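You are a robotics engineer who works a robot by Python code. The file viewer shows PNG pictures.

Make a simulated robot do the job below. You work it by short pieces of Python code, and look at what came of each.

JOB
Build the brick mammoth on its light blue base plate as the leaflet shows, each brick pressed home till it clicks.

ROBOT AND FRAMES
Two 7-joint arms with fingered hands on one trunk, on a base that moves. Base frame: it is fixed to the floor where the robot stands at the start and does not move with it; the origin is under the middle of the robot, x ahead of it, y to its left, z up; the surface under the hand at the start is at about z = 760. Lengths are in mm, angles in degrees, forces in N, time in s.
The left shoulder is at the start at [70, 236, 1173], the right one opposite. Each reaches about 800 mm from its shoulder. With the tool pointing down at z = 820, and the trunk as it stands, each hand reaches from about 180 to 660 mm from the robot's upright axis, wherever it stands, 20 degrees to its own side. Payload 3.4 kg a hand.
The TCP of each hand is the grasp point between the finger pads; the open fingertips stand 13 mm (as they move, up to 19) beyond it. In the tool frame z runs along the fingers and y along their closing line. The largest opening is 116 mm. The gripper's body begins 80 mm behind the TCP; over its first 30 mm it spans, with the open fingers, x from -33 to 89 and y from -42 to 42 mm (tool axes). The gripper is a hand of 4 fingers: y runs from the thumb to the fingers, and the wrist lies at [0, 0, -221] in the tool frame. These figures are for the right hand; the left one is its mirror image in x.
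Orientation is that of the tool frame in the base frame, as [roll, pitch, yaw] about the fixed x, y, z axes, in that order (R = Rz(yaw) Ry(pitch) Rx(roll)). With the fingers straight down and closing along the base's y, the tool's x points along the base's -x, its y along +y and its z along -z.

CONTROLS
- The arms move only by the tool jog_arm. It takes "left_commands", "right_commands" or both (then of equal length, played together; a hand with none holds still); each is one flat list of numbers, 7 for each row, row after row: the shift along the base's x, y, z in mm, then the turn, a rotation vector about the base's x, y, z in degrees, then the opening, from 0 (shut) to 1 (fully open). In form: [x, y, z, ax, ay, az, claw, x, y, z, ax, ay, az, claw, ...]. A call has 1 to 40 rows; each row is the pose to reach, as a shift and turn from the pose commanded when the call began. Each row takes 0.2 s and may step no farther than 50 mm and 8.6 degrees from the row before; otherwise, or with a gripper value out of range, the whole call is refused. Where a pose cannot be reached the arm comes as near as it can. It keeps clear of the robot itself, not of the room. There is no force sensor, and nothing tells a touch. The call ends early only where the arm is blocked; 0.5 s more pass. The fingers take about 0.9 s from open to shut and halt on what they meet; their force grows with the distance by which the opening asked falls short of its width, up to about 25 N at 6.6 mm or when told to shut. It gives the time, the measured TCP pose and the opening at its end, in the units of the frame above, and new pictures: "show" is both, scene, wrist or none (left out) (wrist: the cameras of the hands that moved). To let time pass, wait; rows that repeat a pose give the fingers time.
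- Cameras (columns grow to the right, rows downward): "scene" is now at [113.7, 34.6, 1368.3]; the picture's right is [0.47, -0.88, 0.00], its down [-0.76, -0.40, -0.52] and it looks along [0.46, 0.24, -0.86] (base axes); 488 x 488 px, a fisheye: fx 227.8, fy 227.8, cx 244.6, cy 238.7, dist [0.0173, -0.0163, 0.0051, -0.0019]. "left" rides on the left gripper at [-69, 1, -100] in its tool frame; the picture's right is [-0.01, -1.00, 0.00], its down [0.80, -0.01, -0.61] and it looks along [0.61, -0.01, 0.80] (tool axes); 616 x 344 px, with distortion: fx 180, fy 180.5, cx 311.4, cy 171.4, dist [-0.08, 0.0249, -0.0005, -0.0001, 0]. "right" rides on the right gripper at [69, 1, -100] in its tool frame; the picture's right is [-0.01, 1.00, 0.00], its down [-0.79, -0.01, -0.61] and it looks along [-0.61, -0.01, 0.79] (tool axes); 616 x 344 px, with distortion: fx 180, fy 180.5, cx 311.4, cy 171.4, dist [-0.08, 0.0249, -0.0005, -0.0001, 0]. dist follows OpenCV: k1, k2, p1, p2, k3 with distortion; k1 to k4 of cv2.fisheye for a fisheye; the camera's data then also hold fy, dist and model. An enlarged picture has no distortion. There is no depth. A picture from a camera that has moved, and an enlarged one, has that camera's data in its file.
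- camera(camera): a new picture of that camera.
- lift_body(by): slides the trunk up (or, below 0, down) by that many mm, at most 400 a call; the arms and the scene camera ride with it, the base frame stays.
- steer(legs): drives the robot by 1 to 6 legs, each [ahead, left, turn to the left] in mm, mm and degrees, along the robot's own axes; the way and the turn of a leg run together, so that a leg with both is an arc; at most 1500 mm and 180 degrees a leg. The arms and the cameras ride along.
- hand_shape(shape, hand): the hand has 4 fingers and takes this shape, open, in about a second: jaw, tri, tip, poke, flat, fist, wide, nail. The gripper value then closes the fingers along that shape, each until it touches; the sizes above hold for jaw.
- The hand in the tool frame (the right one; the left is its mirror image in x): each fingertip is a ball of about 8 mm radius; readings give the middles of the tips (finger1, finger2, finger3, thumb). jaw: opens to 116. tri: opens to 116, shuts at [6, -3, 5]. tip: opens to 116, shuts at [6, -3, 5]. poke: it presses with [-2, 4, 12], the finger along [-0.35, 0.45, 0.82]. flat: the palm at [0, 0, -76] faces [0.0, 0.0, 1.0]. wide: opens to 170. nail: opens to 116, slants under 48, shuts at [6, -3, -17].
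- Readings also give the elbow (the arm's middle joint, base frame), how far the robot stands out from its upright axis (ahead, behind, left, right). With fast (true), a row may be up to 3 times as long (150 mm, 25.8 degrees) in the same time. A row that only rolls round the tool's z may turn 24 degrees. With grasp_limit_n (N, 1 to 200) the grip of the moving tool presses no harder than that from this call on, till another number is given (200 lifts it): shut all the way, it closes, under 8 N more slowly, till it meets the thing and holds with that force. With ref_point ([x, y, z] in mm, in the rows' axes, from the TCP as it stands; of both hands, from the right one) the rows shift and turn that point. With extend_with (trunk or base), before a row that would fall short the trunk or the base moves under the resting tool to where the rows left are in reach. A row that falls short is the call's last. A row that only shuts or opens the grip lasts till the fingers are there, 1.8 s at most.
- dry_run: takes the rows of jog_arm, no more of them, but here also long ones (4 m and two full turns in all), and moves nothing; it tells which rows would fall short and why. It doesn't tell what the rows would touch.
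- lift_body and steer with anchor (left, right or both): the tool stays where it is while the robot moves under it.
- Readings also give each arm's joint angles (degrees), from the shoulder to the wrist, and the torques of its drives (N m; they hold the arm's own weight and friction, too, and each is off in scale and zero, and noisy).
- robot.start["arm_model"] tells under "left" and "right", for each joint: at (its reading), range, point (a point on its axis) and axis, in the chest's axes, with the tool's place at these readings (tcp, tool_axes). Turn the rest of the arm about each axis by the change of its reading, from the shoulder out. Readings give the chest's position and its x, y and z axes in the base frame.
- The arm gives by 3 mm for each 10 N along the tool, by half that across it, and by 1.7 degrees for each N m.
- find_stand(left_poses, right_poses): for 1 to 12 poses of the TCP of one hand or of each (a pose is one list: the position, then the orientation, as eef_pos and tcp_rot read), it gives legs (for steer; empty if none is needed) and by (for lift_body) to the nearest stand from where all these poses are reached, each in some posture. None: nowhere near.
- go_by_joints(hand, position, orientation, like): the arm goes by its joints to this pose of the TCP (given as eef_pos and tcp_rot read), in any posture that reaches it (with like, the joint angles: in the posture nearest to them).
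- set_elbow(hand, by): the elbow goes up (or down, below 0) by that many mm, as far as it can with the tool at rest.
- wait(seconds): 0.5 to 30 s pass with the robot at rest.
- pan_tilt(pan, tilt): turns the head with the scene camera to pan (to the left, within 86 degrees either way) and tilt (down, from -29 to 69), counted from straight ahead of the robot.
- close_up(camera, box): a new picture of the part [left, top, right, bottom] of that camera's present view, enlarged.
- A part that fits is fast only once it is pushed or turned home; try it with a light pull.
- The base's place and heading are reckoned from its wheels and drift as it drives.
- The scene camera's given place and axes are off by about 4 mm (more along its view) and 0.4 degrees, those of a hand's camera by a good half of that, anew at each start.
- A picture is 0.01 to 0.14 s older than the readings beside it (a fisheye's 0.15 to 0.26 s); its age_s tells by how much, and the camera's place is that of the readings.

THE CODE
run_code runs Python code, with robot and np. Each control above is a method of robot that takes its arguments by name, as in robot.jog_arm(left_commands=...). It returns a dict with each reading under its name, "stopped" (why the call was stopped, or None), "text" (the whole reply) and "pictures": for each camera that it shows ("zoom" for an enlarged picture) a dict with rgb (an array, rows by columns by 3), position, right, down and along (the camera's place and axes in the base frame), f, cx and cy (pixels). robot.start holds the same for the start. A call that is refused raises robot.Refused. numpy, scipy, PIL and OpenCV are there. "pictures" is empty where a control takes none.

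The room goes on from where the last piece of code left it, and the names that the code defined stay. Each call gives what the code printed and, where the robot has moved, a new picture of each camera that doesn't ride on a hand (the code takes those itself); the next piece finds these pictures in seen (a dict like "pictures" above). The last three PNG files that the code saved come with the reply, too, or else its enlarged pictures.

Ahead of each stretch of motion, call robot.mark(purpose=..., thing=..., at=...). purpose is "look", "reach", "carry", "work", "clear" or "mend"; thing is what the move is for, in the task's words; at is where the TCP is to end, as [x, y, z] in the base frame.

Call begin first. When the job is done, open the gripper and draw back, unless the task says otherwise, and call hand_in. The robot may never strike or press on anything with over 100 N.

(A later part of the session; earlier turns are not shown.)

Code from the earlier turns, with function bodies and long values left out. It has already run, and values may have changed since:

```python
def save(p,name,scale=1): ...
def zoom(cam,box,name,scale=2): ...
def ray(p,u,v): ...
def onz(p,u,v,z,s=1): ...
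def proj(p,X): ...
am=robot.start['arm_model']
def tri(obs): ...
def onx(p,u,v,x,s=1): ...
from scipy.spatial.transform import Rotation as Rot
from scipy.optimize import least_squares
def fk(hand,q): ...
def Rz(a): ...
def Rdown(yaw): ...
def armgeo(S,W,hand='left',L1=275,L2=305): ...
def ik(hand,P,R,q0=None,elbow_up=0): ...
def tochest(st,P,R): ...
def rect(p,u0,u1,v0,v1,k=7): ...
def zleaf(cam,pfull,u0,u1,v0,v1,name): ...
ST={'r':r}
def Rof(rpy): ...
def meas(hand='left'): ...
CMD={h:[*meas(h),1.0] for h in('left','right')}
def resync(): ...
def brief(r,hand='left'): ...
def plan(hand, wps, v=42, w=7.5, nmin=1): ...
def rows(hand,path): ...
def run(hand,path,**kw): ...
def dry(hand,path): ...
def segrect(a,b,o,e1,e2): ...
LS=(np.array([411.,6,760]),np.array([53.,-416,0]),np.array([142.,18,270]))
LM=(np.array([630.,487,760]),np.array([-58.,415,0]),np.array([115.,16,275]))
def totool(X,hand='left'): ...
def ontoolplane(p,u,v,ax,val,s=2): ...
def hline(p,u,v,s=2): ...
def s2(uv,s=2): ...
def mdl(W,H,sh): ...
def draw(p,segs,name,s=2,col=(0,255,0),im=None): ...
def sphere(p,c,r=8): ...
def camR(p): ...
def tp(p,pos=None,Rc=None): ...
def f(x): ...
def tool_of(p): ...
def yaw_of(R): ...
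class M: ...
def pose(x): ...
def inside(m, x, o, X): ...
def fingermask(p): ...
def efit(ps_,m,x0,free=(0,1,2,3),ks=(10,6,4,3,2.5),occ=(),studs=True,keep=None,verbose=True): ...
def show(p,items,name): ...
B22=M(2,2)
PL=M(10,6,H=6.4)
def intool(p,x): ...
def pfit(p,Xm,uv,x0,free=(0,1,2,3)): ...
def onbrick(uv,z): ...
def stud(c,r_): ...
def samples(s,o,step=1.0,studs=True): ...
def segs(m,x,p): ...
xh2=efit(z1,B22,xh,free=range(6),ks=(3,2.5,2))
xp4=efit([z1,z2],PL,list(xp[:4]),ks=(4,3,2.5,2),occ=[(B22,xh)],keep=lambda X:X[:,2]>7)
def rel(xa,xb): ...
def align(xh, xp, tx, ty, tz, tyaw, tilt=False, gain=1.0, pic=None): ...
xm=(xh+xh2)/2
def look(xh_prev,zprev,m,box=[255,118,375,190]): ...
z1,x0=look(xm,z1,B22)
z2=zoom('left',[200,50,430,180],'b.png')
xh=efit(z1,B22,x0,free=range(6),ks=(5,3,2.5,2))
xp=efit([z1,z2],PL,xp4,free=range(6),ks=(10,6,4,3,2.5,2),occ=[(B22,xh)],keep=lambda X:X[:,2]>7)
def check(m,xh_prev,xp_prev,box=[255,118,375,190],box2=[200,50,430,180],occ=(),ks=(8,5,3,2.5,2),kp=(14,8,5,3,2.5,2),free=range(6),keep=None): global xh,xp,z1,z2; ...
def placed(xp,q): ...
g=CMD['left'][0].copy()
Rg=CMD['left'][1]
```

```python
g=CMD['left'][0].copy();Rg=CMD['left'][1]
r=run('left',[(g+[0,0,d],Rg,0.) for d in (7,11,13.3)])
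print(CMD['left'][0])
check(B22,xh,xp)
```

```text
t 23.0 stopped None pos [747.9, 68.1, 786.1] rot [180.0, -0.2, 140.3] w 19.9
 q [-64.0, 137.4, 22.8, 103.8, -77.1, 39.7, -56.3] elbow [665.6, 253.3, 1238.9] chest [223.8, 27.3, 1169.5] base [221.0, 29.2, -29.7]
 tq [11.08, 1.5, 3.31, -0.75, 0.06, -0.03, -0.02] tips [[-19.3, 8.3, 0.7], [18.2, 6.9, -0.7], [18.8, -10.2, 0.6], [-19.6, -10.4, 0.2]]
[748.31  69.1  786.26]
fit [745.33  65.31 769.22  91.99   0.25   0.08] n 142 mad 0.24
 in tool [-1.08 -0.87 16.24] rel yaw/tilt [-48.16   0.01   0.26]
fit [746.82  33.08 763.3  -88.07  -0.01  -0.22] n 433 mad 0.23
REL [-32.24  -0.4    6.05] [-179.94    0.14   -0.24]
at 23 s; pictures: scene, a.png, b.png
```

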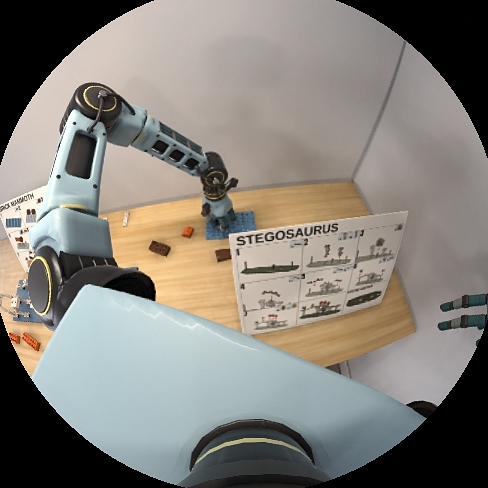

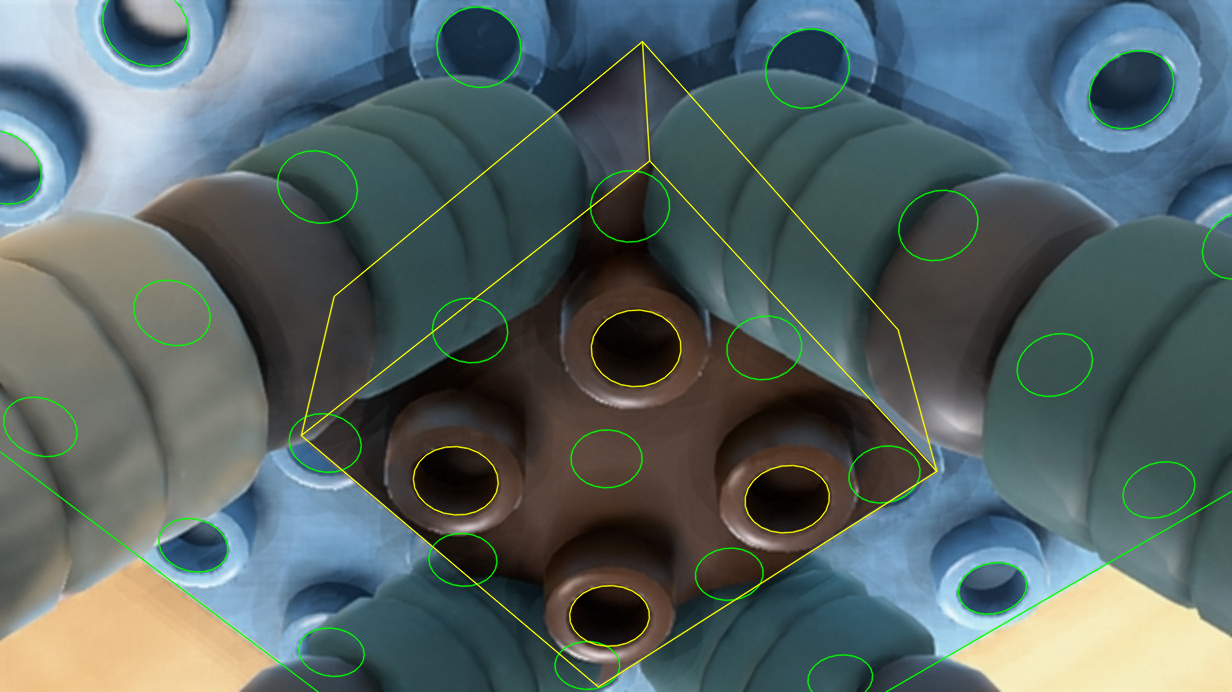

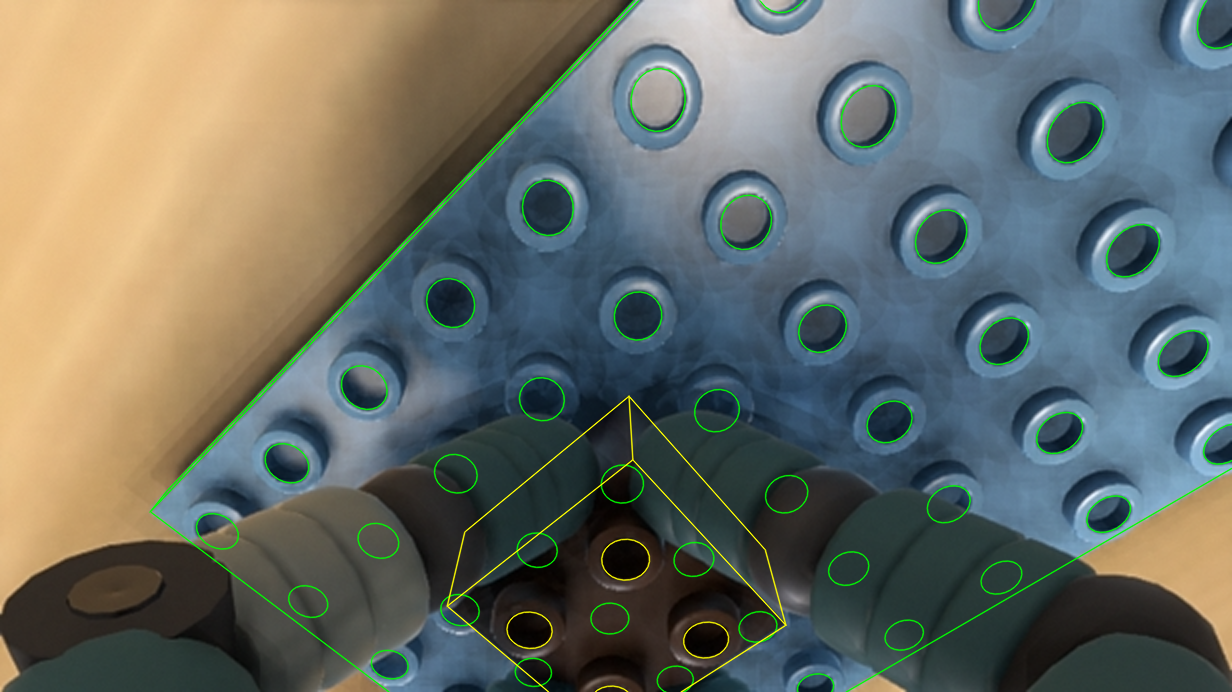

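```python
robot.mark(purpose='clear',thing='brown 2x2 brick (hind leg)',at=[748,69,783])
g=CMD['left'][0].copy();Rg=CMD['left'][1]
r=run('left',[(g-[0,0,3.3],Rg,0.),(g-[0,0,3.3],Rg,0.38)])
check(B22,xh,xp)
```

```text
t 24.4 stopped None pos [748.0, 67.7, 783.7] rot [180.0, -0.1, 140.3] w 44.9
 q [-64.5, 137.6, 22.9, 103.5, -77.1, 39.3, -56.2] elbow [663.3, 248.9, 1238.3] chest [223.7, 27.3, 1169.6] base [221.0, 29.3, -29.7]
 tq [10.73, 1.08, 2.52, -0.73, -0.12, -0.1, 0.0] tips [[-19.1, 30.6, 4.2], [18.4, 30.2, 3.8], [18.6, -29.9, 3.3], [-19.0, -30.3, 5.0]]
fit [746.45  66.01 767.7   93.56   0.09  -0.2 ] n 302 mad 0.25
 in tool [-1.04 -0.75 16.86] rel yaw/tilt [-46.57   0.01  -0.14]
fit [748.85  33.83 761.77 -86.54   0.11   0.21] n 494 mad 0.25
REL [-32.29  -0.45   5.82] [-179.9    -0.02   -0.2 ]
at 24 s; pictures: scene, a.png, b.png
```

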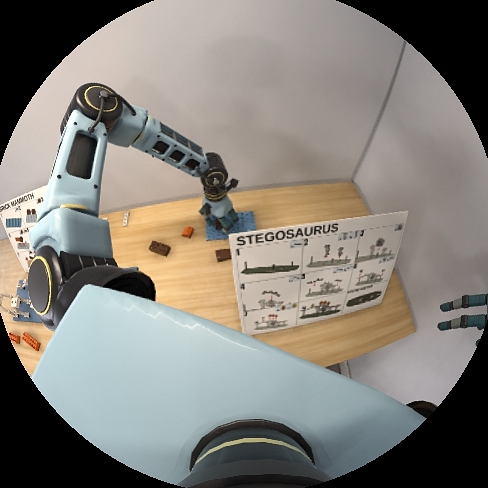

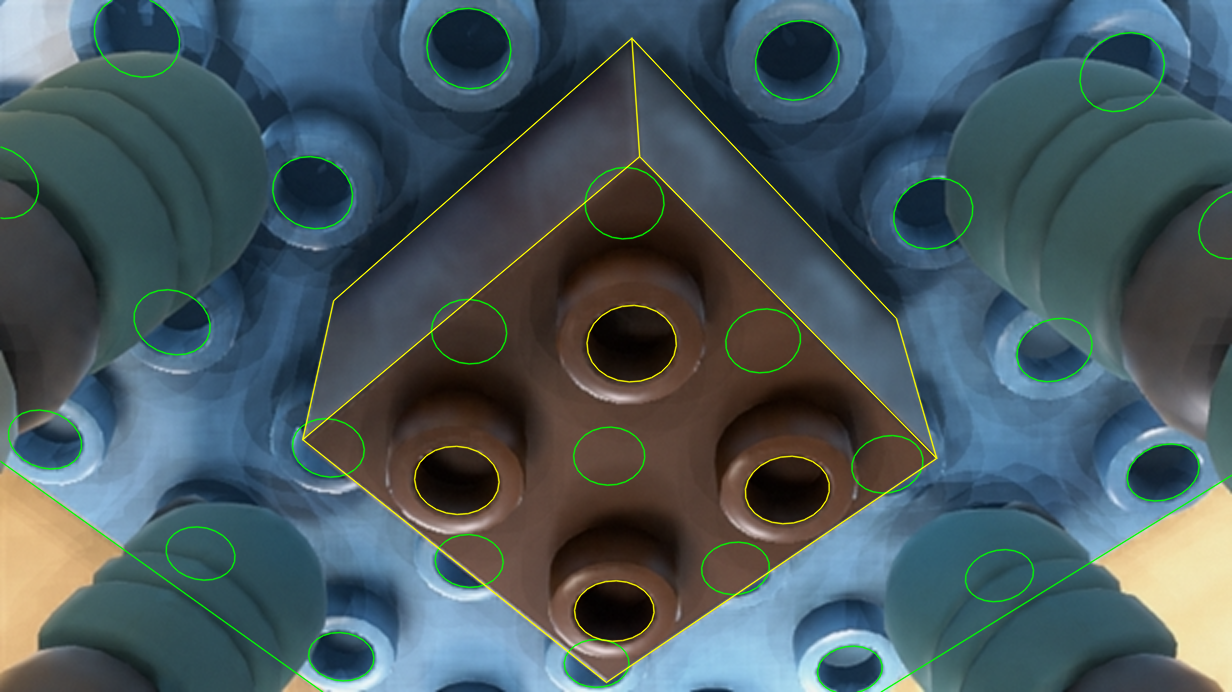

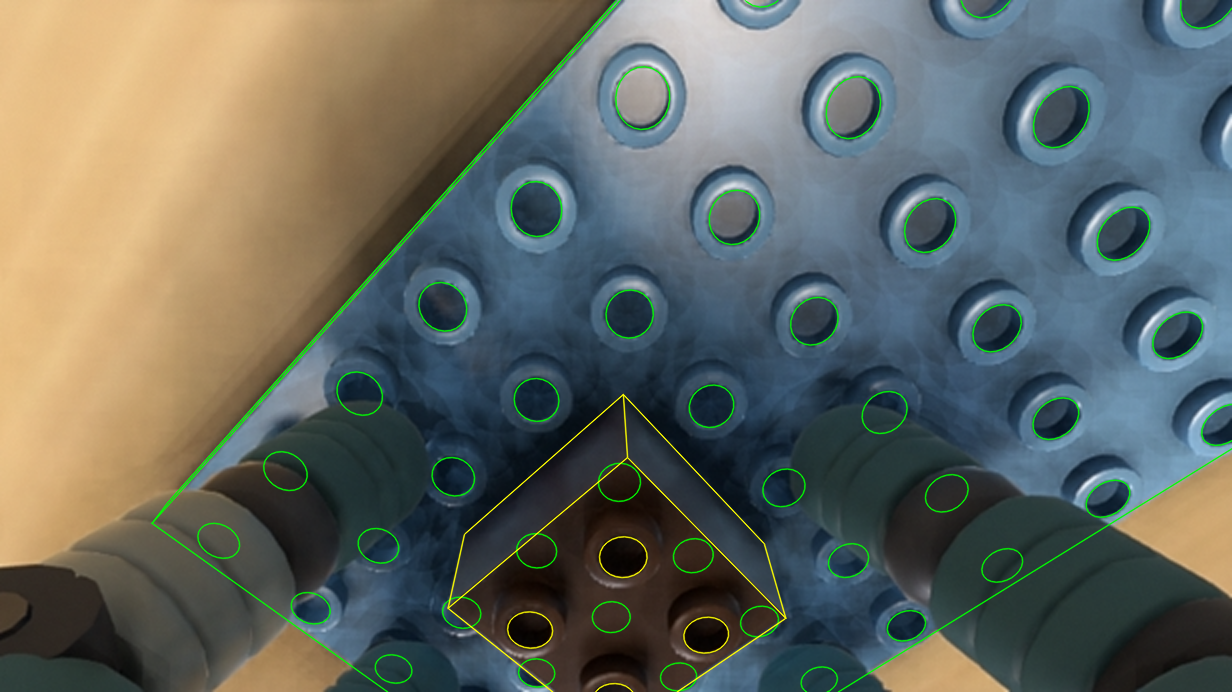

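```python
for GAP,SH in [(0.2,4.35),(0.2,4.6),(0.3,4.35),(0.3,4.6),(0.25,4.5),(0.3,4.1)]:
    m=M(2,2)
    a=efit(z1,m,xh,free=range(6),ks=(2.5,2,2),verbose=False);b=efit([z1,z2],PL,xp,free=range(6),ks=(2.5,2,2),occ=[(m,xh)],keep=lambda X:X[:,2]>7,verbose=False)
    c=efit(z1,m,xh,free=range(6),ks=(2.5,2,2),verbose=False,studs=False)
    print(GAP,SH,*rel(a,b),*rel(c,b))
```

```text
0.2 4.35 [-32.29  -0.44   5.82] [-179.9    -0.02   -0.19] [-32.32  -0.52   5.69] [-179.93    0.01   -0.25]
0.2 4.6 [-32.34  -0.55   5.89] [-179.89    0.04   -0.35] [-32.32  -0.51   5.94] [-179.93    0.02   -0.26]
0.3 4.35 [-32.07  -0.19   6.31] [-179.89    0.     -0.25] [-32.1   -0.25   6.23] [-179.93    0.09   -0.34]
0.3 4.6 [-32.12  -0.27   6.42] [-179.88    0.07   -0.38] [-32.1   -0.24   6.49] [-179.94    0.1    -0.34]
0.25 4.5 [-32.22  -0.39   6.08] [-179.87    0.03   -0.33] [-32.21  -0.38   6.11] [-179.93    0.06   -0.31]
0.3 4.1 [-32.02  -0.12   6.23] [-179.94   -0.01   -0.18] [-32.1   -0.25   5.99] [-179.93    0.09   -0.32]
at 24 s; pictures: none, as the robot has not moved
```

```python
GAP=0.3;SH=4.3
B22=M(2,2);B24=M(4,2);B26=M(6,2);B12=M(1,2);S22=M(2,2,slope=True);S23=M(3,2,slope=True);P14=M(4,1,H=6.4);PL=M(10,6,H=6.4)
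XP=xp.copy();XP[2]=760;XP[4:]=0
DONE=[(B22,(-32,0,6.4,0))]
def clear():
    r=ST['r'];e=np.array(r['left_elbow']);P,R=meas();W=P-R[:,2]*221
    S=np.array(r['chest position'])+Rz(r['robot x, y, heading'][2])@np.array([67.4,234,0])
    print(' clearance (axis) steg fore %.0f upper %.0f hand %.0f | mam fore %.0f upper %.0f hand %.0f'%(segrect(e,W,*LS),segrect(S,e,*LS),segrect(W,P,*LS),segrect(e,W,*LM),segrect(S,e,*LM),segrect(W,P,*LM)))
robot.mark(purpose='reach',thing='second brown 2x2 brick',at=[695,-150,778])
g=CMD['left'][0].copy()
path=plan('left',[(g+[0,0,30],None,0.42),([745,10,845],Rdown(200),None),([725,-85,850],Rdown(255),None)],w=8)
dry('left',path)
```

```text
16 rows: left hand would fall short: row 13, 14, 15, 16 (row 13: joint 1, 2 at its end (1 is at the shoulder); short by 10.0 mm and 4.0 degrees; another posture of the arm reaches the last pose; with extend_with the robot looks for a place from which the rows are in reach)
left fingertips at the last pose, as now bent (base frame): [[701.0, -60.0, 846.0], [691.0, -97.0, 846.0], [749.0, -112.0, 846.0], [759.0, -76.0, 845.0]]
at 24 s; pictures: scene
```

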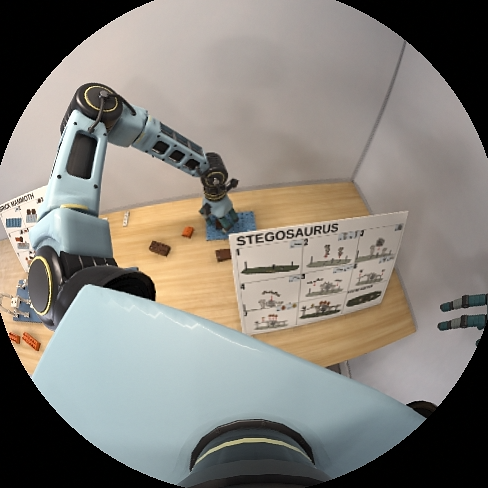

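```python
def chest():
    r=ST['r'];return np.array(r['chest position']),np.array(r['chest axes']).T
def ikw(P,R,q0,elz=None,hand='left',C=None):
    c,Rc=chest() if C is None else C
    Pc=Rc.T@(np.array(P,float)-c);Rr=Rc.T@R;rng=np.array(am[hand]['range'])
    def f(q):
        p,Rq,pts=fk(hand,q)
        return np.r_[p-Pc,Rot.from_matrix(Rq@Rr.T).as_rotvec()*300,0.1*((Rc@pts[3]+c)[2]-elz) if elz is not None else 0,0.003*(q-q0)]
    s=least_squares(f,np.clip(q0,rng[:,0]+1,rng[:,1]-1),bounds=(rng[:,0],rng[:,1]),max_nfev=100)
    return s.x,np.linalg.norm(s.fun[:6])
def fkw(q,hand='left',C=None):
    c,Rc=chest() if C is None else C
    p,R,pts=fk(hand,q);return Rc@p+c,Rc@R,pts@Rc.T+c
qn=np.array(ST['r']['left_joint angles'])
np.set_printoptions(precision=1)
for Pa,ya,Pb,yb,elz in [([740,100,870],150,[725,-60,870],255,1130),([720,180,880],170,[730,20,870],250,1100),([700,220,880],180,[730,60,870],250,1080)]:
    qa,e=ikw(Pa,Rdown(ya),qn);qb,e2=ikw(Pb,Rdown(yb),np.array([80,20,-95,80,-90,80,40.]),elz)
    print(qa,e,qb,e2)
    for t in np.linspace(0,1,7):
        p,R,pts=fkw(qa+(qb-qa)*t);print('  ',p,'tilt %.0f'%np.degrees(np.arccos(-R[2,2])),'wrist',pts[5],'elbow',pts[3])
for P,y in [([695,-150,778],272),([750,0,783],272)]:
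    for elz in (1080,1130,1180):
        q,e=ikw(P,Rdown(y),np.array([80,20,-95,80,-90,80,40.]),elz);p,R,pts=fkw(q);print(P,q,round(e,1),pts[3],round(segrect(pts[3],pts[5],*LS)),round(segrect(pts[1],pts[3],*LS)))
```

```text
[-42.3 128.3  14.8 114.1 -73.7  49.7 -52.4] 0.00011742052041063364 [ 79.2  44.2 -90.1  98.2 -98.7  83.5  69.5] 0.0001654237068365166
code41:21: RuntimeWarning: invalid value encountered in arccos
  p,R,pts=fkw(qa+(qb-qa)*t);print('  ',p,'tilt %.0f'%np.degrees(np.arccos(-R[2,2])),'wrist',pts[5],'elbow',pts[3])
   [739.9 100.  870. ] tilt nan wrist [ 740.   100.1 1091.4] elbow [ 624.2  308.2 1281.7]
   [778.8 184.  888.4] tilt 3 wrist [ 767.2  189.5 1109.4] elbow [ 583.4  377.8 1263.2]
   [773.4 209.3 867.1] tilt 7 wrist [ 771.3  234.6 1087.1] elbow [ 559.1  416.3 1209.1]
   [755.2 166.5 834.5] tilt 13 wrist [ 773.   214.7 1049.8] elbow [ 563.6  415.  1144.5]
   [736.3  82.5 821.2] tilt 18 wrist [ 773.3  138.1 1032.3] elbow [ 594.4  375.9 1098.4]
   [721.6  -2.2 835.1] tilt 14 wrist [ 759.5   35.2 1050. ] elbow [ 636.3  310.9 1091.7]
   [724.9 -60.  870. ] tilt nan wrist [ 725.   -60.  1091.4] elbow [ 668.1  237.  1130. ]
[-21.9 134.6 -14.  122.6 -63.9  37.7 -47. ] 0.00026597613637282825 [  61.4   58.6  -70.3  108.9 -105.2   89.8   57.8] 0.00024239567322560318
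   [719.9 180.  880. ] tilt nan wrist [ 719.9  180.1 1101.4] elbow [ 581.7  320.6 1333.9]
   [730.8 211.4 884.5] tilt 3 wrist [ 729.9  221.3 1105.7] elbow [ 557.1  379.4 1300.8]
   [728.3 214.5 870.8] tilt 6 wrist [ 734.7  236.5 1091. ] elbow [ 545.   415.7 1248.5]
   [723.1 187.9 851.8] tilt 9 wrist [ 740.4  219.2 1070.3] elbow [ 550.   425.2 1189.6]
   [720.4 139.  840.6] tilt 11 wrist [ 746.   170.8 1058.2] elbow [ 571.7  407.8 1138. ]
   [722.5  79.5 845.6] tilt 8 wrist [ 745.2  100.2 1064.8] elbow [ 604.3  367.4 1105.7]
   [729.9  20.  870. ] tilt nan wrist [ 730.    20.  1091.4] elbow [ 639.   310.8 1100. ]
[-12.4 134.  -26.6 127.1 -65.9  35.5 -41.5] 0.0023748136366360494 [  44.2   63.1  -51.4  113.2 -108.8   93.9   52.8] 0.0004118077131667834
   [699.9 220.  880. ] tilt nan wrist [ 699.9  220.1 1101.4] elbow [ 557.3  341.7 1341.8]
   [702.  223.2 875. ] tilt 3 wrist [ 707.7  231.5 1096.2] elbow [ 546.2  387.1 1302.6]
   [703.2 213.5 864.4] tilt 5 wrist [ 715.2  228.4 1085. ] elbow [ 542.8  415.6 1252.8]
   [706.2 190.3 853.5] tilt 6 wrist [ 723.3  208.3 1073.5] elbow [ 549.1  424.8 1198.8]
   [712.  155.  847.8] tilt 6 wrist [ 730.7  171.6 1067.8] elbow [ 564.8  414.5 1147.9]
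   [720.5 110.4 852.1] tilt 4 wrist [ 734.4  120.7 1072.9] elbow [ 587.8  385.8 1106.6]
   [729.9  60.  870. ] tilt nan wrist [ 730.    60.  1091.4] elbow [ 614.2  341.8 1080. ]
[695, -150, 778] [  70.2   22.7  -92.7   77.5 -105.9   76.1   89.2] 0.0 [ 653.  141. 1080.] 117 153
[695, -150, 778] [  83.6   19.9 -112.5   77.5  -90.7   64.6   91. ] 0.0 [ 661.3  123.4 1130. ] 119 167
[695, -150, 778] [  96.1   12.3 -132.5   77.5  -71.9   51.8   88.7] 0.0 [ 653.5   92.1 1180. ] 117 179
[750, 0, 783] [  61.2   50.5  -81.7   94.4 -109.3   77.4   76.7] 0.0 [ 646.2  276.5 1080. ] 176 235
[750, 0, 783] [  80.6   49.6 -107.1   94.4  -98.5   66.4   79.5] 0.0 [ 662.6  263.7 1130. ] 180 239
[750, 0, 783] [  97.5   43.1 -130.5   94.4  -86.3   54.3   80.1] 0.0 [ 671.   236.4 1180. ] 181 241
at 24 s; pictures: none, as the robot has not moved
```

```python
Pa=[712,95,895];Pb=[712,-75,885]
qa,e=ikw(Pa,Rdown(165),qn);qb,e2=ikw(Pb,Rdown(262),np.array([80,20,-95,80,-90,80,40.]),1120)
print(qa,qb)
for t in np.linspace(0,1,9):
    p,R,pts=fkw(qa+(qb-qa)*t);print('  ',p,'cam',p+R@[-110,0,-110],'wrist',pts[5],'elbow',pts[3],round(segrect(pts[3],pts[5],*LS)),round(segrect(p,pts[5],*LS)),round(segrect(pts[3],pts[5],*LM)))
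g=CMD['left'][0].copy()
path=plan('left',[(g+[0,0,30],None,0.42),(Pa,Rdown(165),None)])
dry('left',path)
```

```text
[-33.4 131.9   9.9 121.5 -70.5  48.4 -34.5] [  76.1   41.7  -83.8   99.  -100.6   88.4   79. ]
   [711.9  95.  895. ] cam [ 818.2   66.5 1005. ] wrist [ 712.    95.1 1116.4] elbow [ 608.5  305.9 1310.8] 194 174 355
   [750.2 149.  911. ] cam [ 852.9  172.8 1025.3] wrist [ 739.4  157.3 1131.9] elbow [ 580.9  363.  1291.6] 251 231 311
   [761.1 180.5 904.4] cam [ 849.4  250.1 1011.9] wrist [ 752.   202.1 1124.6] elbow [ 561.1  402.9 1251.8] 283 264 267
   [757.4 178.9 882.8] cam [828.4 281.2 976. ] wrist [ 758.8  217.3 1100.8] elbow [ 554.8  420.8 1200.4] 291 272 233
   [747.7 144.9 859.4] cam [804.5 266.1 938.8] wrist [ 764.4  197.8 1073.8] elbow [ 564.1  415.  1149. ] 277 259 215
   [735.3  89.  845.7] cam [783.8 217.9 918.2] wrist [ 767.4  147.2 1056.9] elbow [ 586.9  387.3 1108.6] 247 232 209
   [722.4  26.  846.3] cam [766.  154.3 922.7] wrist [ 762.5   76.  1058.2] elbow [ 617.2  342.2 1088.2] 211 204 212
   [712.5 -31.  860. ] cam [748.2  90.1 950.8] wrist [ 744.4   -2.3 1077.2] elbow [ 647.   286.2 1092.1] 180 177 245
   [711.9 -75.  885. ] cam [727.2  33.9 995. ] wrist [ 712.   -75.  1106.4] elbow [ 667.8  226.3 1120. ] 164 145 300
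5 rows: every row is in reach
left fingertips at the last pose, as now bent (base frame): [[738.0, 118.0, 891.0], [701.0, 128.0, 891.0], [686.0, 70.0, 891.0], [722.0, 60.0, 890.0]]
at 24 s; pictures: scene
```

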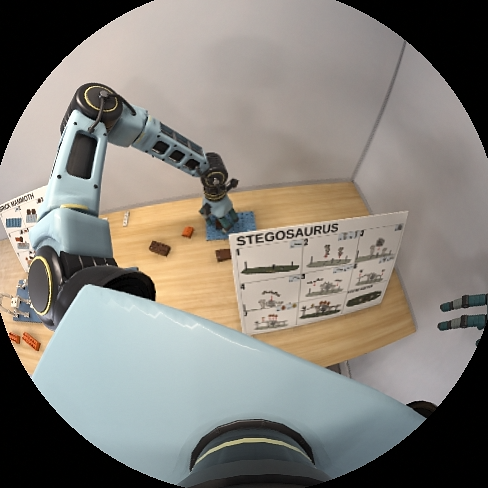

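```python
np.set_printoptions(precision=2)
r=run('left',path)
qa=np.array(r['left_joint angles'])
sw=np.array([fkw(qa+(qb-qa)*t)[0] for t in np.linspace(0,1,11)]);print(sw.min(0),sw.max(0))
if sw[:,0].max()<790 and sw[:,2].min()>830:
    r=robot.go_by_joints(hand='left',position=Pb,orientation=[180,0,262-360],like=[float(v) for v in qb]);ST['r']=r;brief(r)
    CMD['left'][0]=np.array(Pb,float);CMD['left'][1]=Rdown(262)
    clear()
    plf=robot.camera(camera='left')['pictures']['left']; save(plf,'l.png',2)
```

```text
t 25.9 stopped None pos [712.2, 93.0, 894.7] rot [-180.0, 0.0, 165.2] w 48.4
 q [-34.3, 129.1, 12.4, 122.4, -73.8, 51.0, -31.9] elbow [614.0, 316.0, 1303.8] chest [223.8, 27.4, 1169.6] base [221.0, 29.3, -29.7]
 tq [8.48, 3.88, 3.18, -0.97, -0.08, -0.15, 0.02] tips [[-18.3, 32.4, 3.8], [19.6, 31.7, 4.2], [18.9, -32.4, 4.2], [-19.2, -32.2, 5.0]]
[707.95 -74.93 845.62] [758.34 178.4  908.53]
t 29.1 stopped None pos [712.0, -74.9, 884.1] rot [179.9, 0.1, -97.9] w 48.4
 q [75.2, 41.6, -82.4, 99.9, -101.2, 89.5, 79.8] elbow [669.8, 228.4, 1114.8] chest [225.2, 27.9, 1169.7] base [221.0, 29.3, -29.7]
 tq [11.94, -0.03, 5.01, 1.61, -0.11, -0.13, 0.03] tips [[-18.3, 32.4, 3.8], [19.6, 31.7, 4.2], [18.9, -32.4, 4.2], [-19.2, -32.2, 5.0]]
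 clearance (axis) steg fore 164 upper 220 hand 145 | mam fore 296 upper 296 hand 570
at 29 s; pictures: scene, l.png
```

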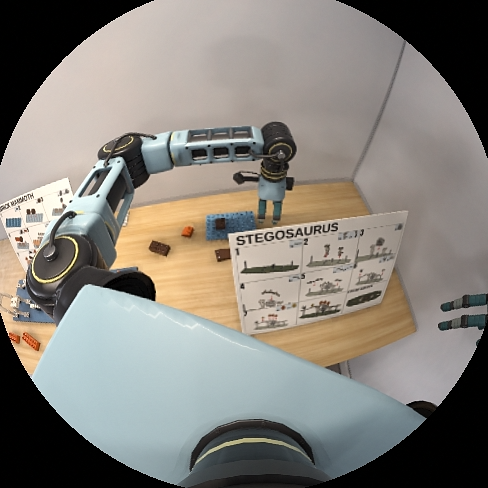

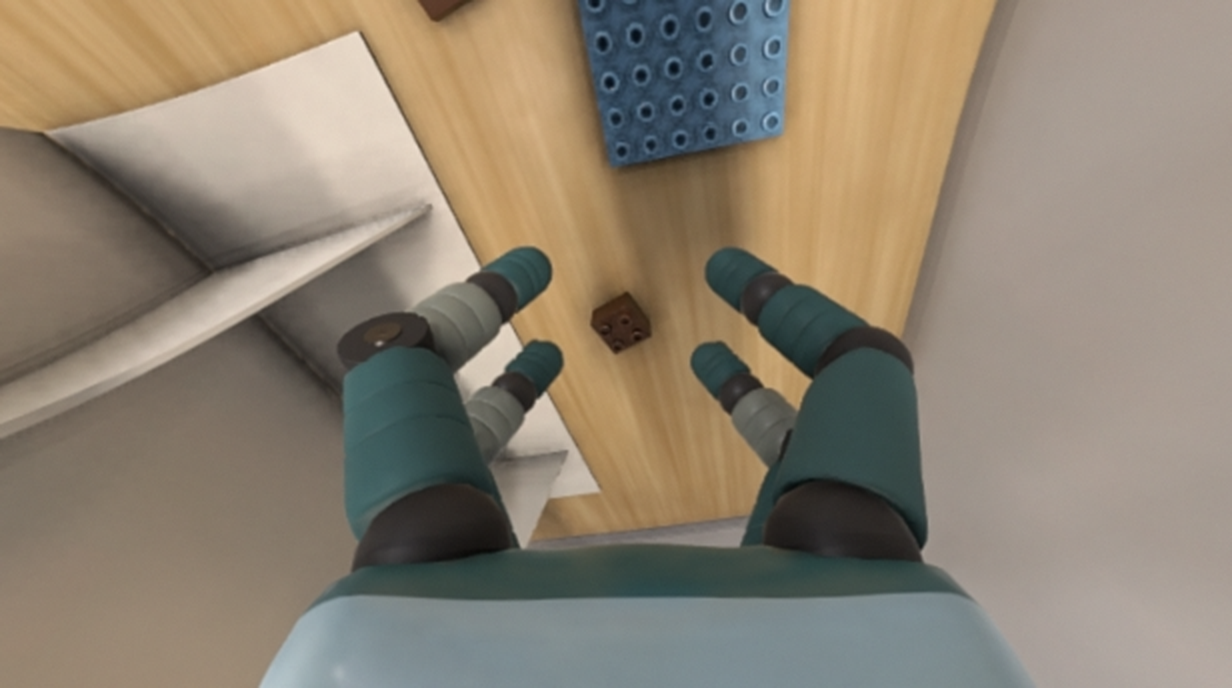

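```python
z1=zoom('left',[260,132,363,190],'a.png')
```

```text
at 29 s; pictures: a.png
```

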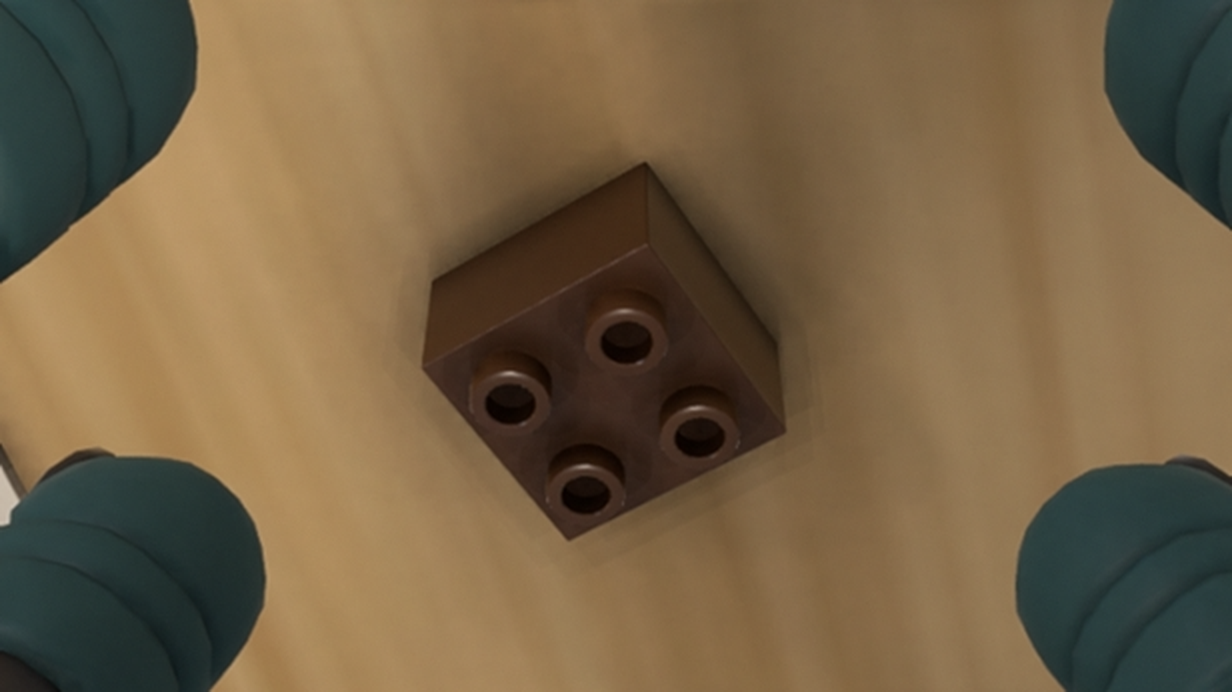

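```python
h=15.7
def init(p,Xm,uv,yaw,free=(0,1,2,3)):
    c=np.atleast_2d(onz(p,np.array(uv)[:,0],np.array(uv)[:,1],775,2)).mean(0)
    return pfit(p,Xm,uv,[c[0],c[1],760,yaw],free)
x=init(z1,[(-h,h,19.2),(-h,-h,19.2),(h,-h,19.2),(h,h,19.2),(-h,h,0),(-h,-h,0)],[(648,245),(422,366),(569,540),(786,431),(646,162),(433,282)],295)
x=efit(z1,B22,x,ks=(3,2.5));intool(z1,x)
def graspgoal(p,x,off,dyaw,zt):
    # off: point of the part (its frame, xy) that the TCP goes over; zt: TCP height over the part's bottom
    t,R=pose(x);Pt,Rt=tool_of(p)
    w=t+Rz(x[3])@np.array([off[0],off[1],zt])
    yaw=yaw_of(CMD['left'][1])+((x[3]+dyaw-yaw_of(Rt)+180)%360-180)
    return CMD['left'][0]+w-Pt,Rdown(yaw)
g,Rg=graspgoal(z1,x,(19,0),0,17.0);print(g,yaw_of(Rg))
path=plan('left',[(g+[0,8,45],Rg,0.42),(g,None,None)],v=32)
dry('left',path)
q,e=ikw(g,Rg,np.array(ST['r']['left_joint angles']));p,R,pts=fkw(q);print(q,pts[3],segrect(pts[3],pts[5],*LS),segrect(p,pts[5],*LS))
```

```text
pfit [ 700.56 -152.95  758.78  295.44    0.      0.  ] max 0.8
fit [ 700.68 -151.84  760.29  295.32    0.      0.  ] n 303 mad 0.21
 in tool [ 76.58   2.27 124.69] rel yaw/tilt [33.2  -0.01  0.15]
[ 707.05 -167.66  777.31] -64.79993338378554
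7 rows: every row is in reach
left fingertips at the last pose, as now bent (base frame): [[670.0, -164.0, 773.0], [686.0, -199.0, 773.0], [744.0, -171.0, 773.0], [728.0, -137.0, 772.0]]
[  66.32   18.11  -85.66   69.92 -110.12   79.36  108.09] [ 643.6   123.2  1064.45] 111.00166150586746 132.386803074685
at 29 s; pictures: scene
```

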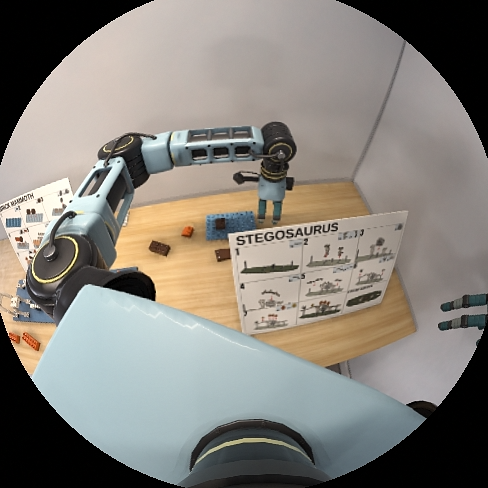

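```python
r=run('left',path);clear()
NB=[255,92,375,160]
z1=zoom('left',NB,'a.png')
x=efit(z1,B22,x,ks=(24,14,8,4,3));intool(z1,x);show(z1,[(B22,x)],'a.png')
```

```text
t 30.9 stopped None pos [706.9, -167.7, 777.5] rot [179.7, 0.1, -64.7] w 48.4
 q [66.6, 18.4, -85.8, 70.8, -109.8, 79.6, 108.8] elbow [646.8, 126.7, 1062.5] chest [225.8, 26.3, 1168.6] base [221.0, 29.3, -29.7]
 tq [12.53, -0.56, 4.07, 2.47, -0.13, -0.07, 0.04] tips [[-18.3, 32.4, 3.8], [19.6, 31.7, 4.2], [18.9, -32.4, 4.2], [-19.2, -32.2, 5.0]]
 clearance (axis) steg fore 114 upper 136 hand 133 | mam fore 389 upper 389 hand 659
fit [ 700.39 -151.33  759.48  295.12    0.      0.  ] n 207 mad 0.35
 in tool [-19.03   0.12  16.13] rel yaw/tilt [-0.11 -0.09  0.25]
at 31 s; pictures: scene, a.png
```

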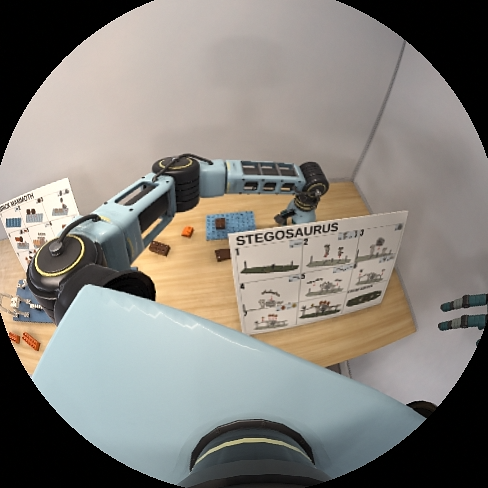

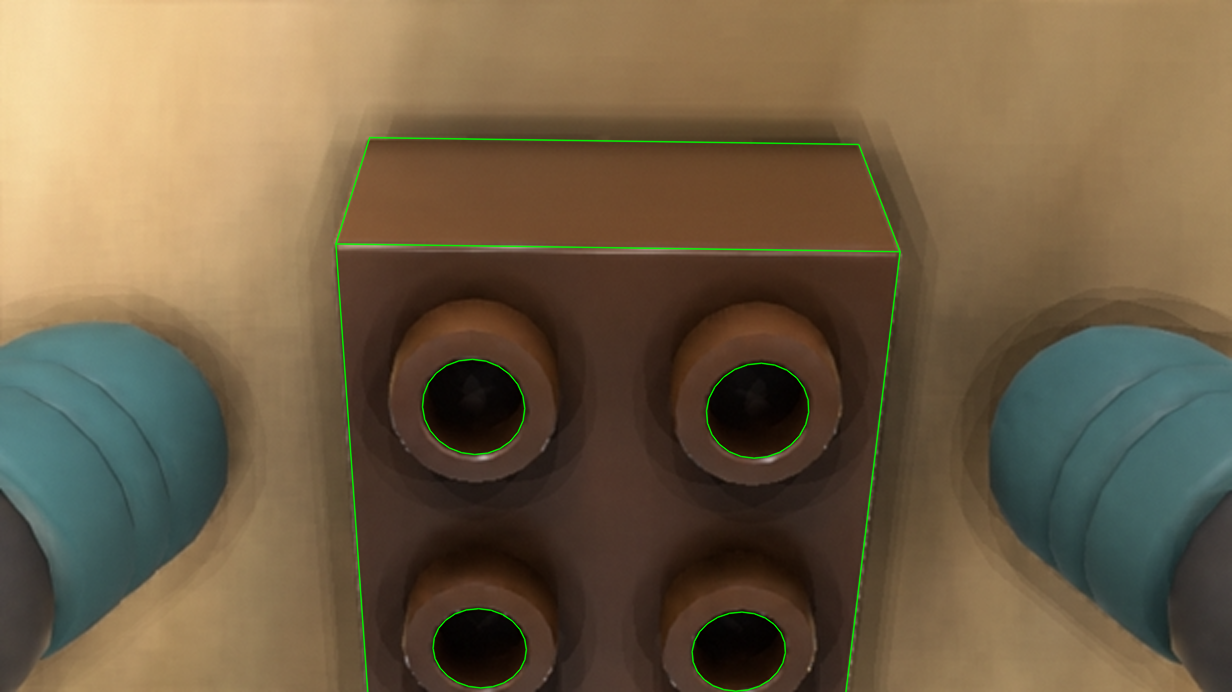

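```python
g,Rg,_=CMD['left']
r=run('left',[(g,Rg,0.17)])
NB=[250,98,380,178]
z1=zoom('left',NB,'a.png')
xh=efit(z1,B22,x,free=range(6),ks=(20,12,8,4,3));intool(z1,xh);show(z1,[(B22,xh)],'a.png')
plf=robot.camera(camera='left')['pictures']['left']; save(plf,'l.png',2)
```

```text
t 32.4 stopped None pos [706.9, -167.7, 777.5] rot [179.8, 0.0, -64.7] w 24.7
 q [66.5, 18.5, -85.9, 71.0, -109.9, 79.5, 108.8] elbow [646.8, 126.7, 1062.5] chest [225.8, 26.3, 1168.6] base [221.0, 29.3, -29.7]
 tq [13.16, -1.29, 4.14, 1.94, -0.07, 0.0, -0.03] tips [[-19.0, 22.4, 3.6], [18.9, 5.2, -0.8], [18.7, -4.4, -0.7], [-18.6, -19.0, 3.5]]
fit [ 699.61 -151.63  760.52  295.36    1.57    0.99] n 222 mad 0.46
 in tool [-19.1    0.97  14.99] rel yaw/tilt [0.15 1.02 1.8 ]
at 32 s; pictures: scene, a.png, l.png
```

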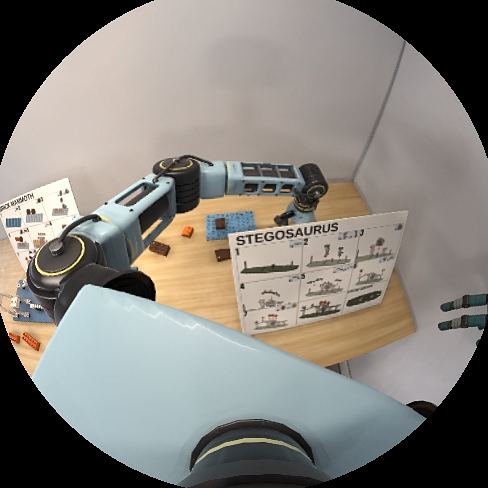

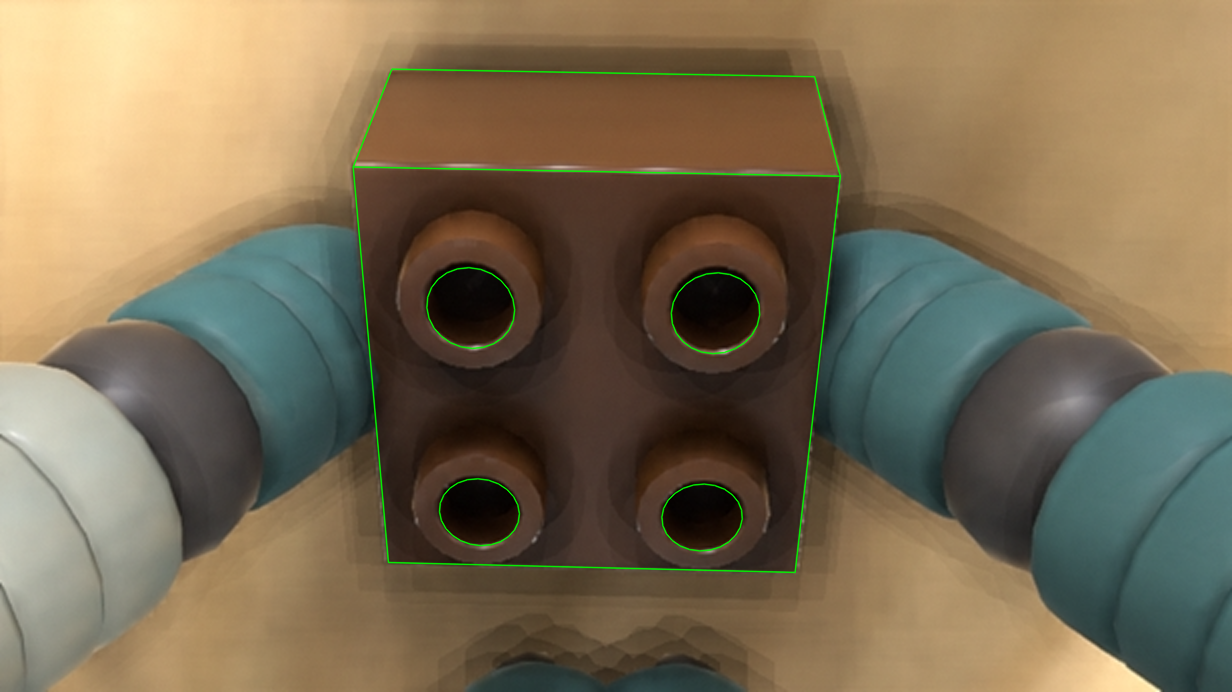

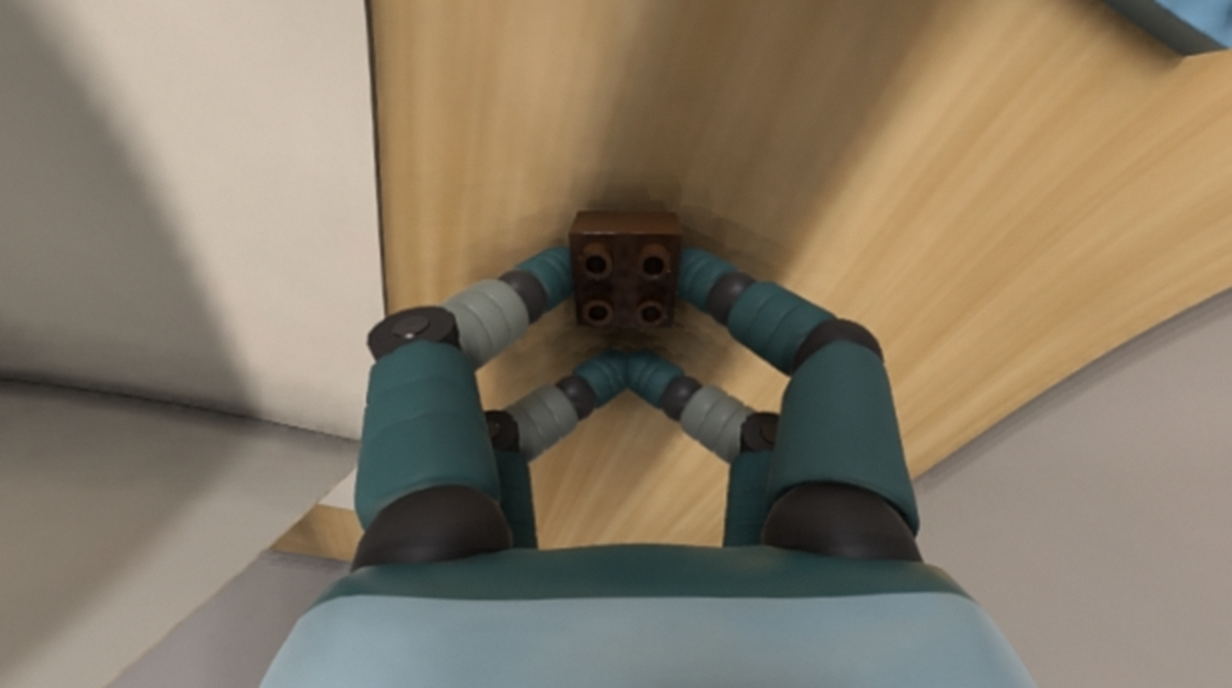

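```python
robot.mark(purpose='carry',thing='second brown 2x2 brick (front leg)',at=[751,0,783])
g,Rg=align(xh,XP,16,0,20,0)
print(g,yaw_of(Rg))
g0=CMD['left'][0].copy()
path=plan('left',[(g0+[2,4,22],None,0.0),([735,-80,815],Rdown(-76),None),(g+[0,-6,8],Rg,None),(g,None,None)],v=36)
r=run('left',path)
NB2=[200,30,430,170]
check(B22,xh,XP,box=NB,box2=NB2,occ=DONE,kp=(20,12,8,5,3,2.5,2))
```

```text
shift [ 43.28 167.33  19.48] turn [  0.     0.   -21.89]
[750.33  -0.33 796.78] -86.69101619926492
t 34.4 stopped None pos [750.8, 0.4, 796.5] rot [-179.9, 0.0, -86.5] w 24.7
 q [67.0, 52.0, -86.9, 97.0, -106.2, 76.7, 80.0] elbow [654.7, 282.0, 1093.3] chest [226.2, 27.9, 1169.5] base [221.0, 29.3, -29.7]
 tq [10.17, 1.44, 4.52, 1.89, -0.16, -0.03, 0.01] tips [[-19.0, 22.4, 3.6], [18.9, 5.2, -0.8], [18.7, -4.4, -0.7], [-18.6, -19.0, 3.5]]
fit [750.74  17.37 781.07 -86.17   1.63   1.35] n 219 mad 0.28
 in tool [-19.25   0.99  14.92] rel yaw/tilt [0.36 1.45 1.49]
fit [750.97  34.13 760.92 -86.42   0.05   0.18] n 491 mad 0.25
REL [16.65 -1.26 20.21] [0.22 1.18 1.57]
at 34 s; pictures: scene, a.png, b.png
```

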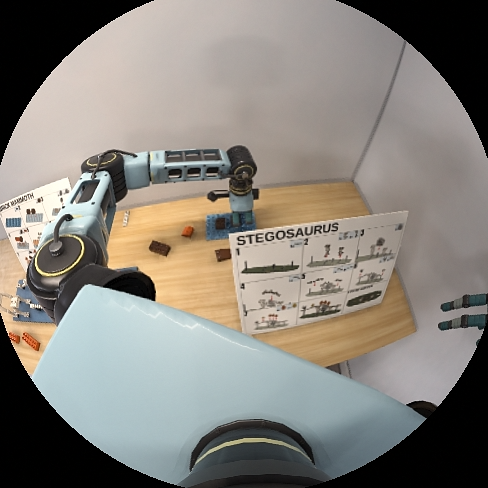

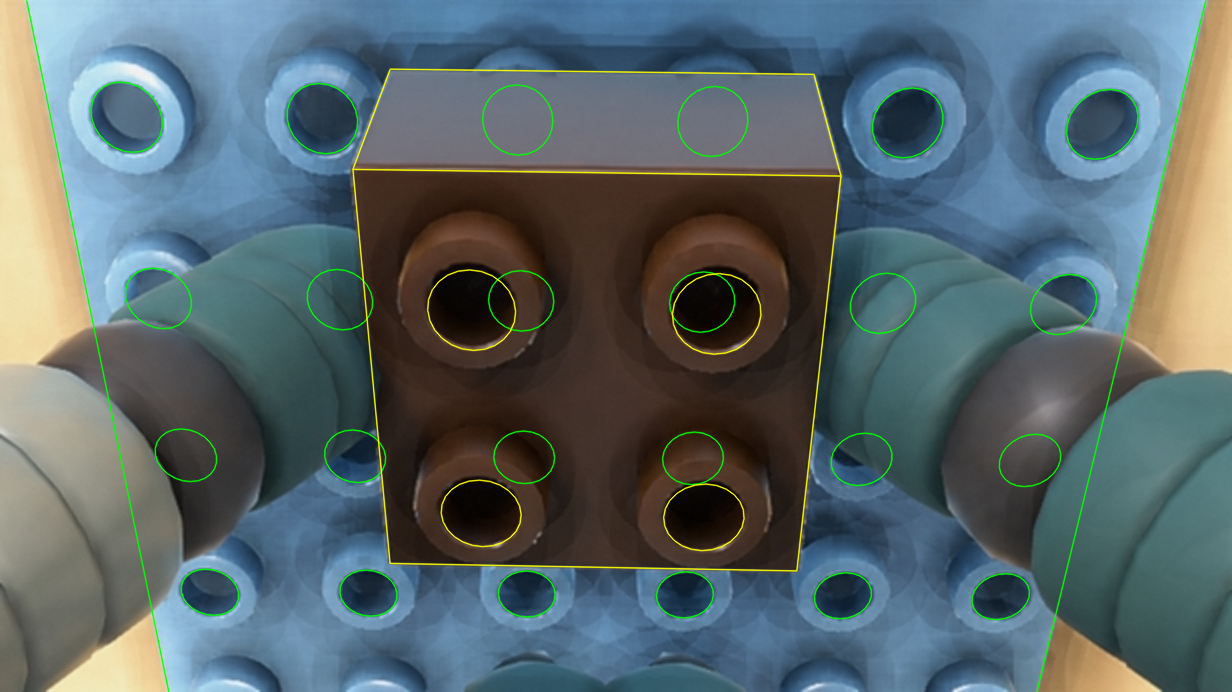

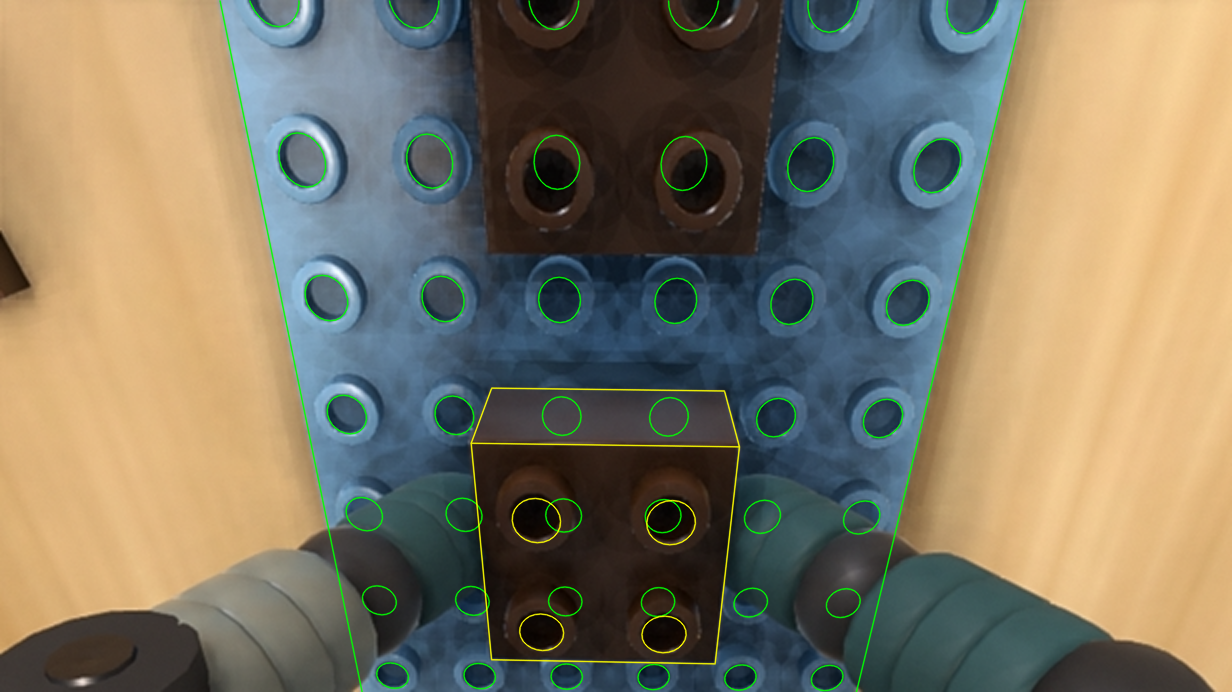

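```python
g,Rg=align(xh,xp,16,0,13,0,tilt=True)
r=run('left',plan('left',[(g,Rg,None)],nmin=2))
check(B22,xh,xp,box=NB,box2=NB2,occ=DONE)
```

```text
shift [ 1.54  1.07 -6.84] turn [-1.27  1.5  -0.23]
t 35.4 stopped None pos [752.9, 0.1, 789.7] rot [178.3, -1.1, -87.1] w 24.7
 q [66.0, 51.9, -86.5, 95.0, -104.5, 75.2, 77.3] elbow [652.4, 280.5, 1091.2] chest [226.1, 28.0, 1169.5] base [221.0, 29.3, -29.7]
 tq [10.29, 1.2, 4.95, 1.67, 0.01, -0.04, 0.01] tips [[-19.0, 22.4, 3.6], [18.9, 5.2, -0.8], [18.7, -4.4, -0.7], [-18.6, -19.0, 3.5]]
fit [750.86  18.47 774.22 -86.73  -0.2    0.42] n 220 mad 0.34
 in tool [-19.27   0.99  14.83] rel yaw/tilt [0.28 1.46 1.4 ]
fit [750.2   35.12 761.05 -86.4    0.02   0.32] n 454 mad 0.25
REL [16.59 -0.39 13.27] [-0.33  0.1  -0.21]
at 35 s; pictures: scene, a.png, b.png
```

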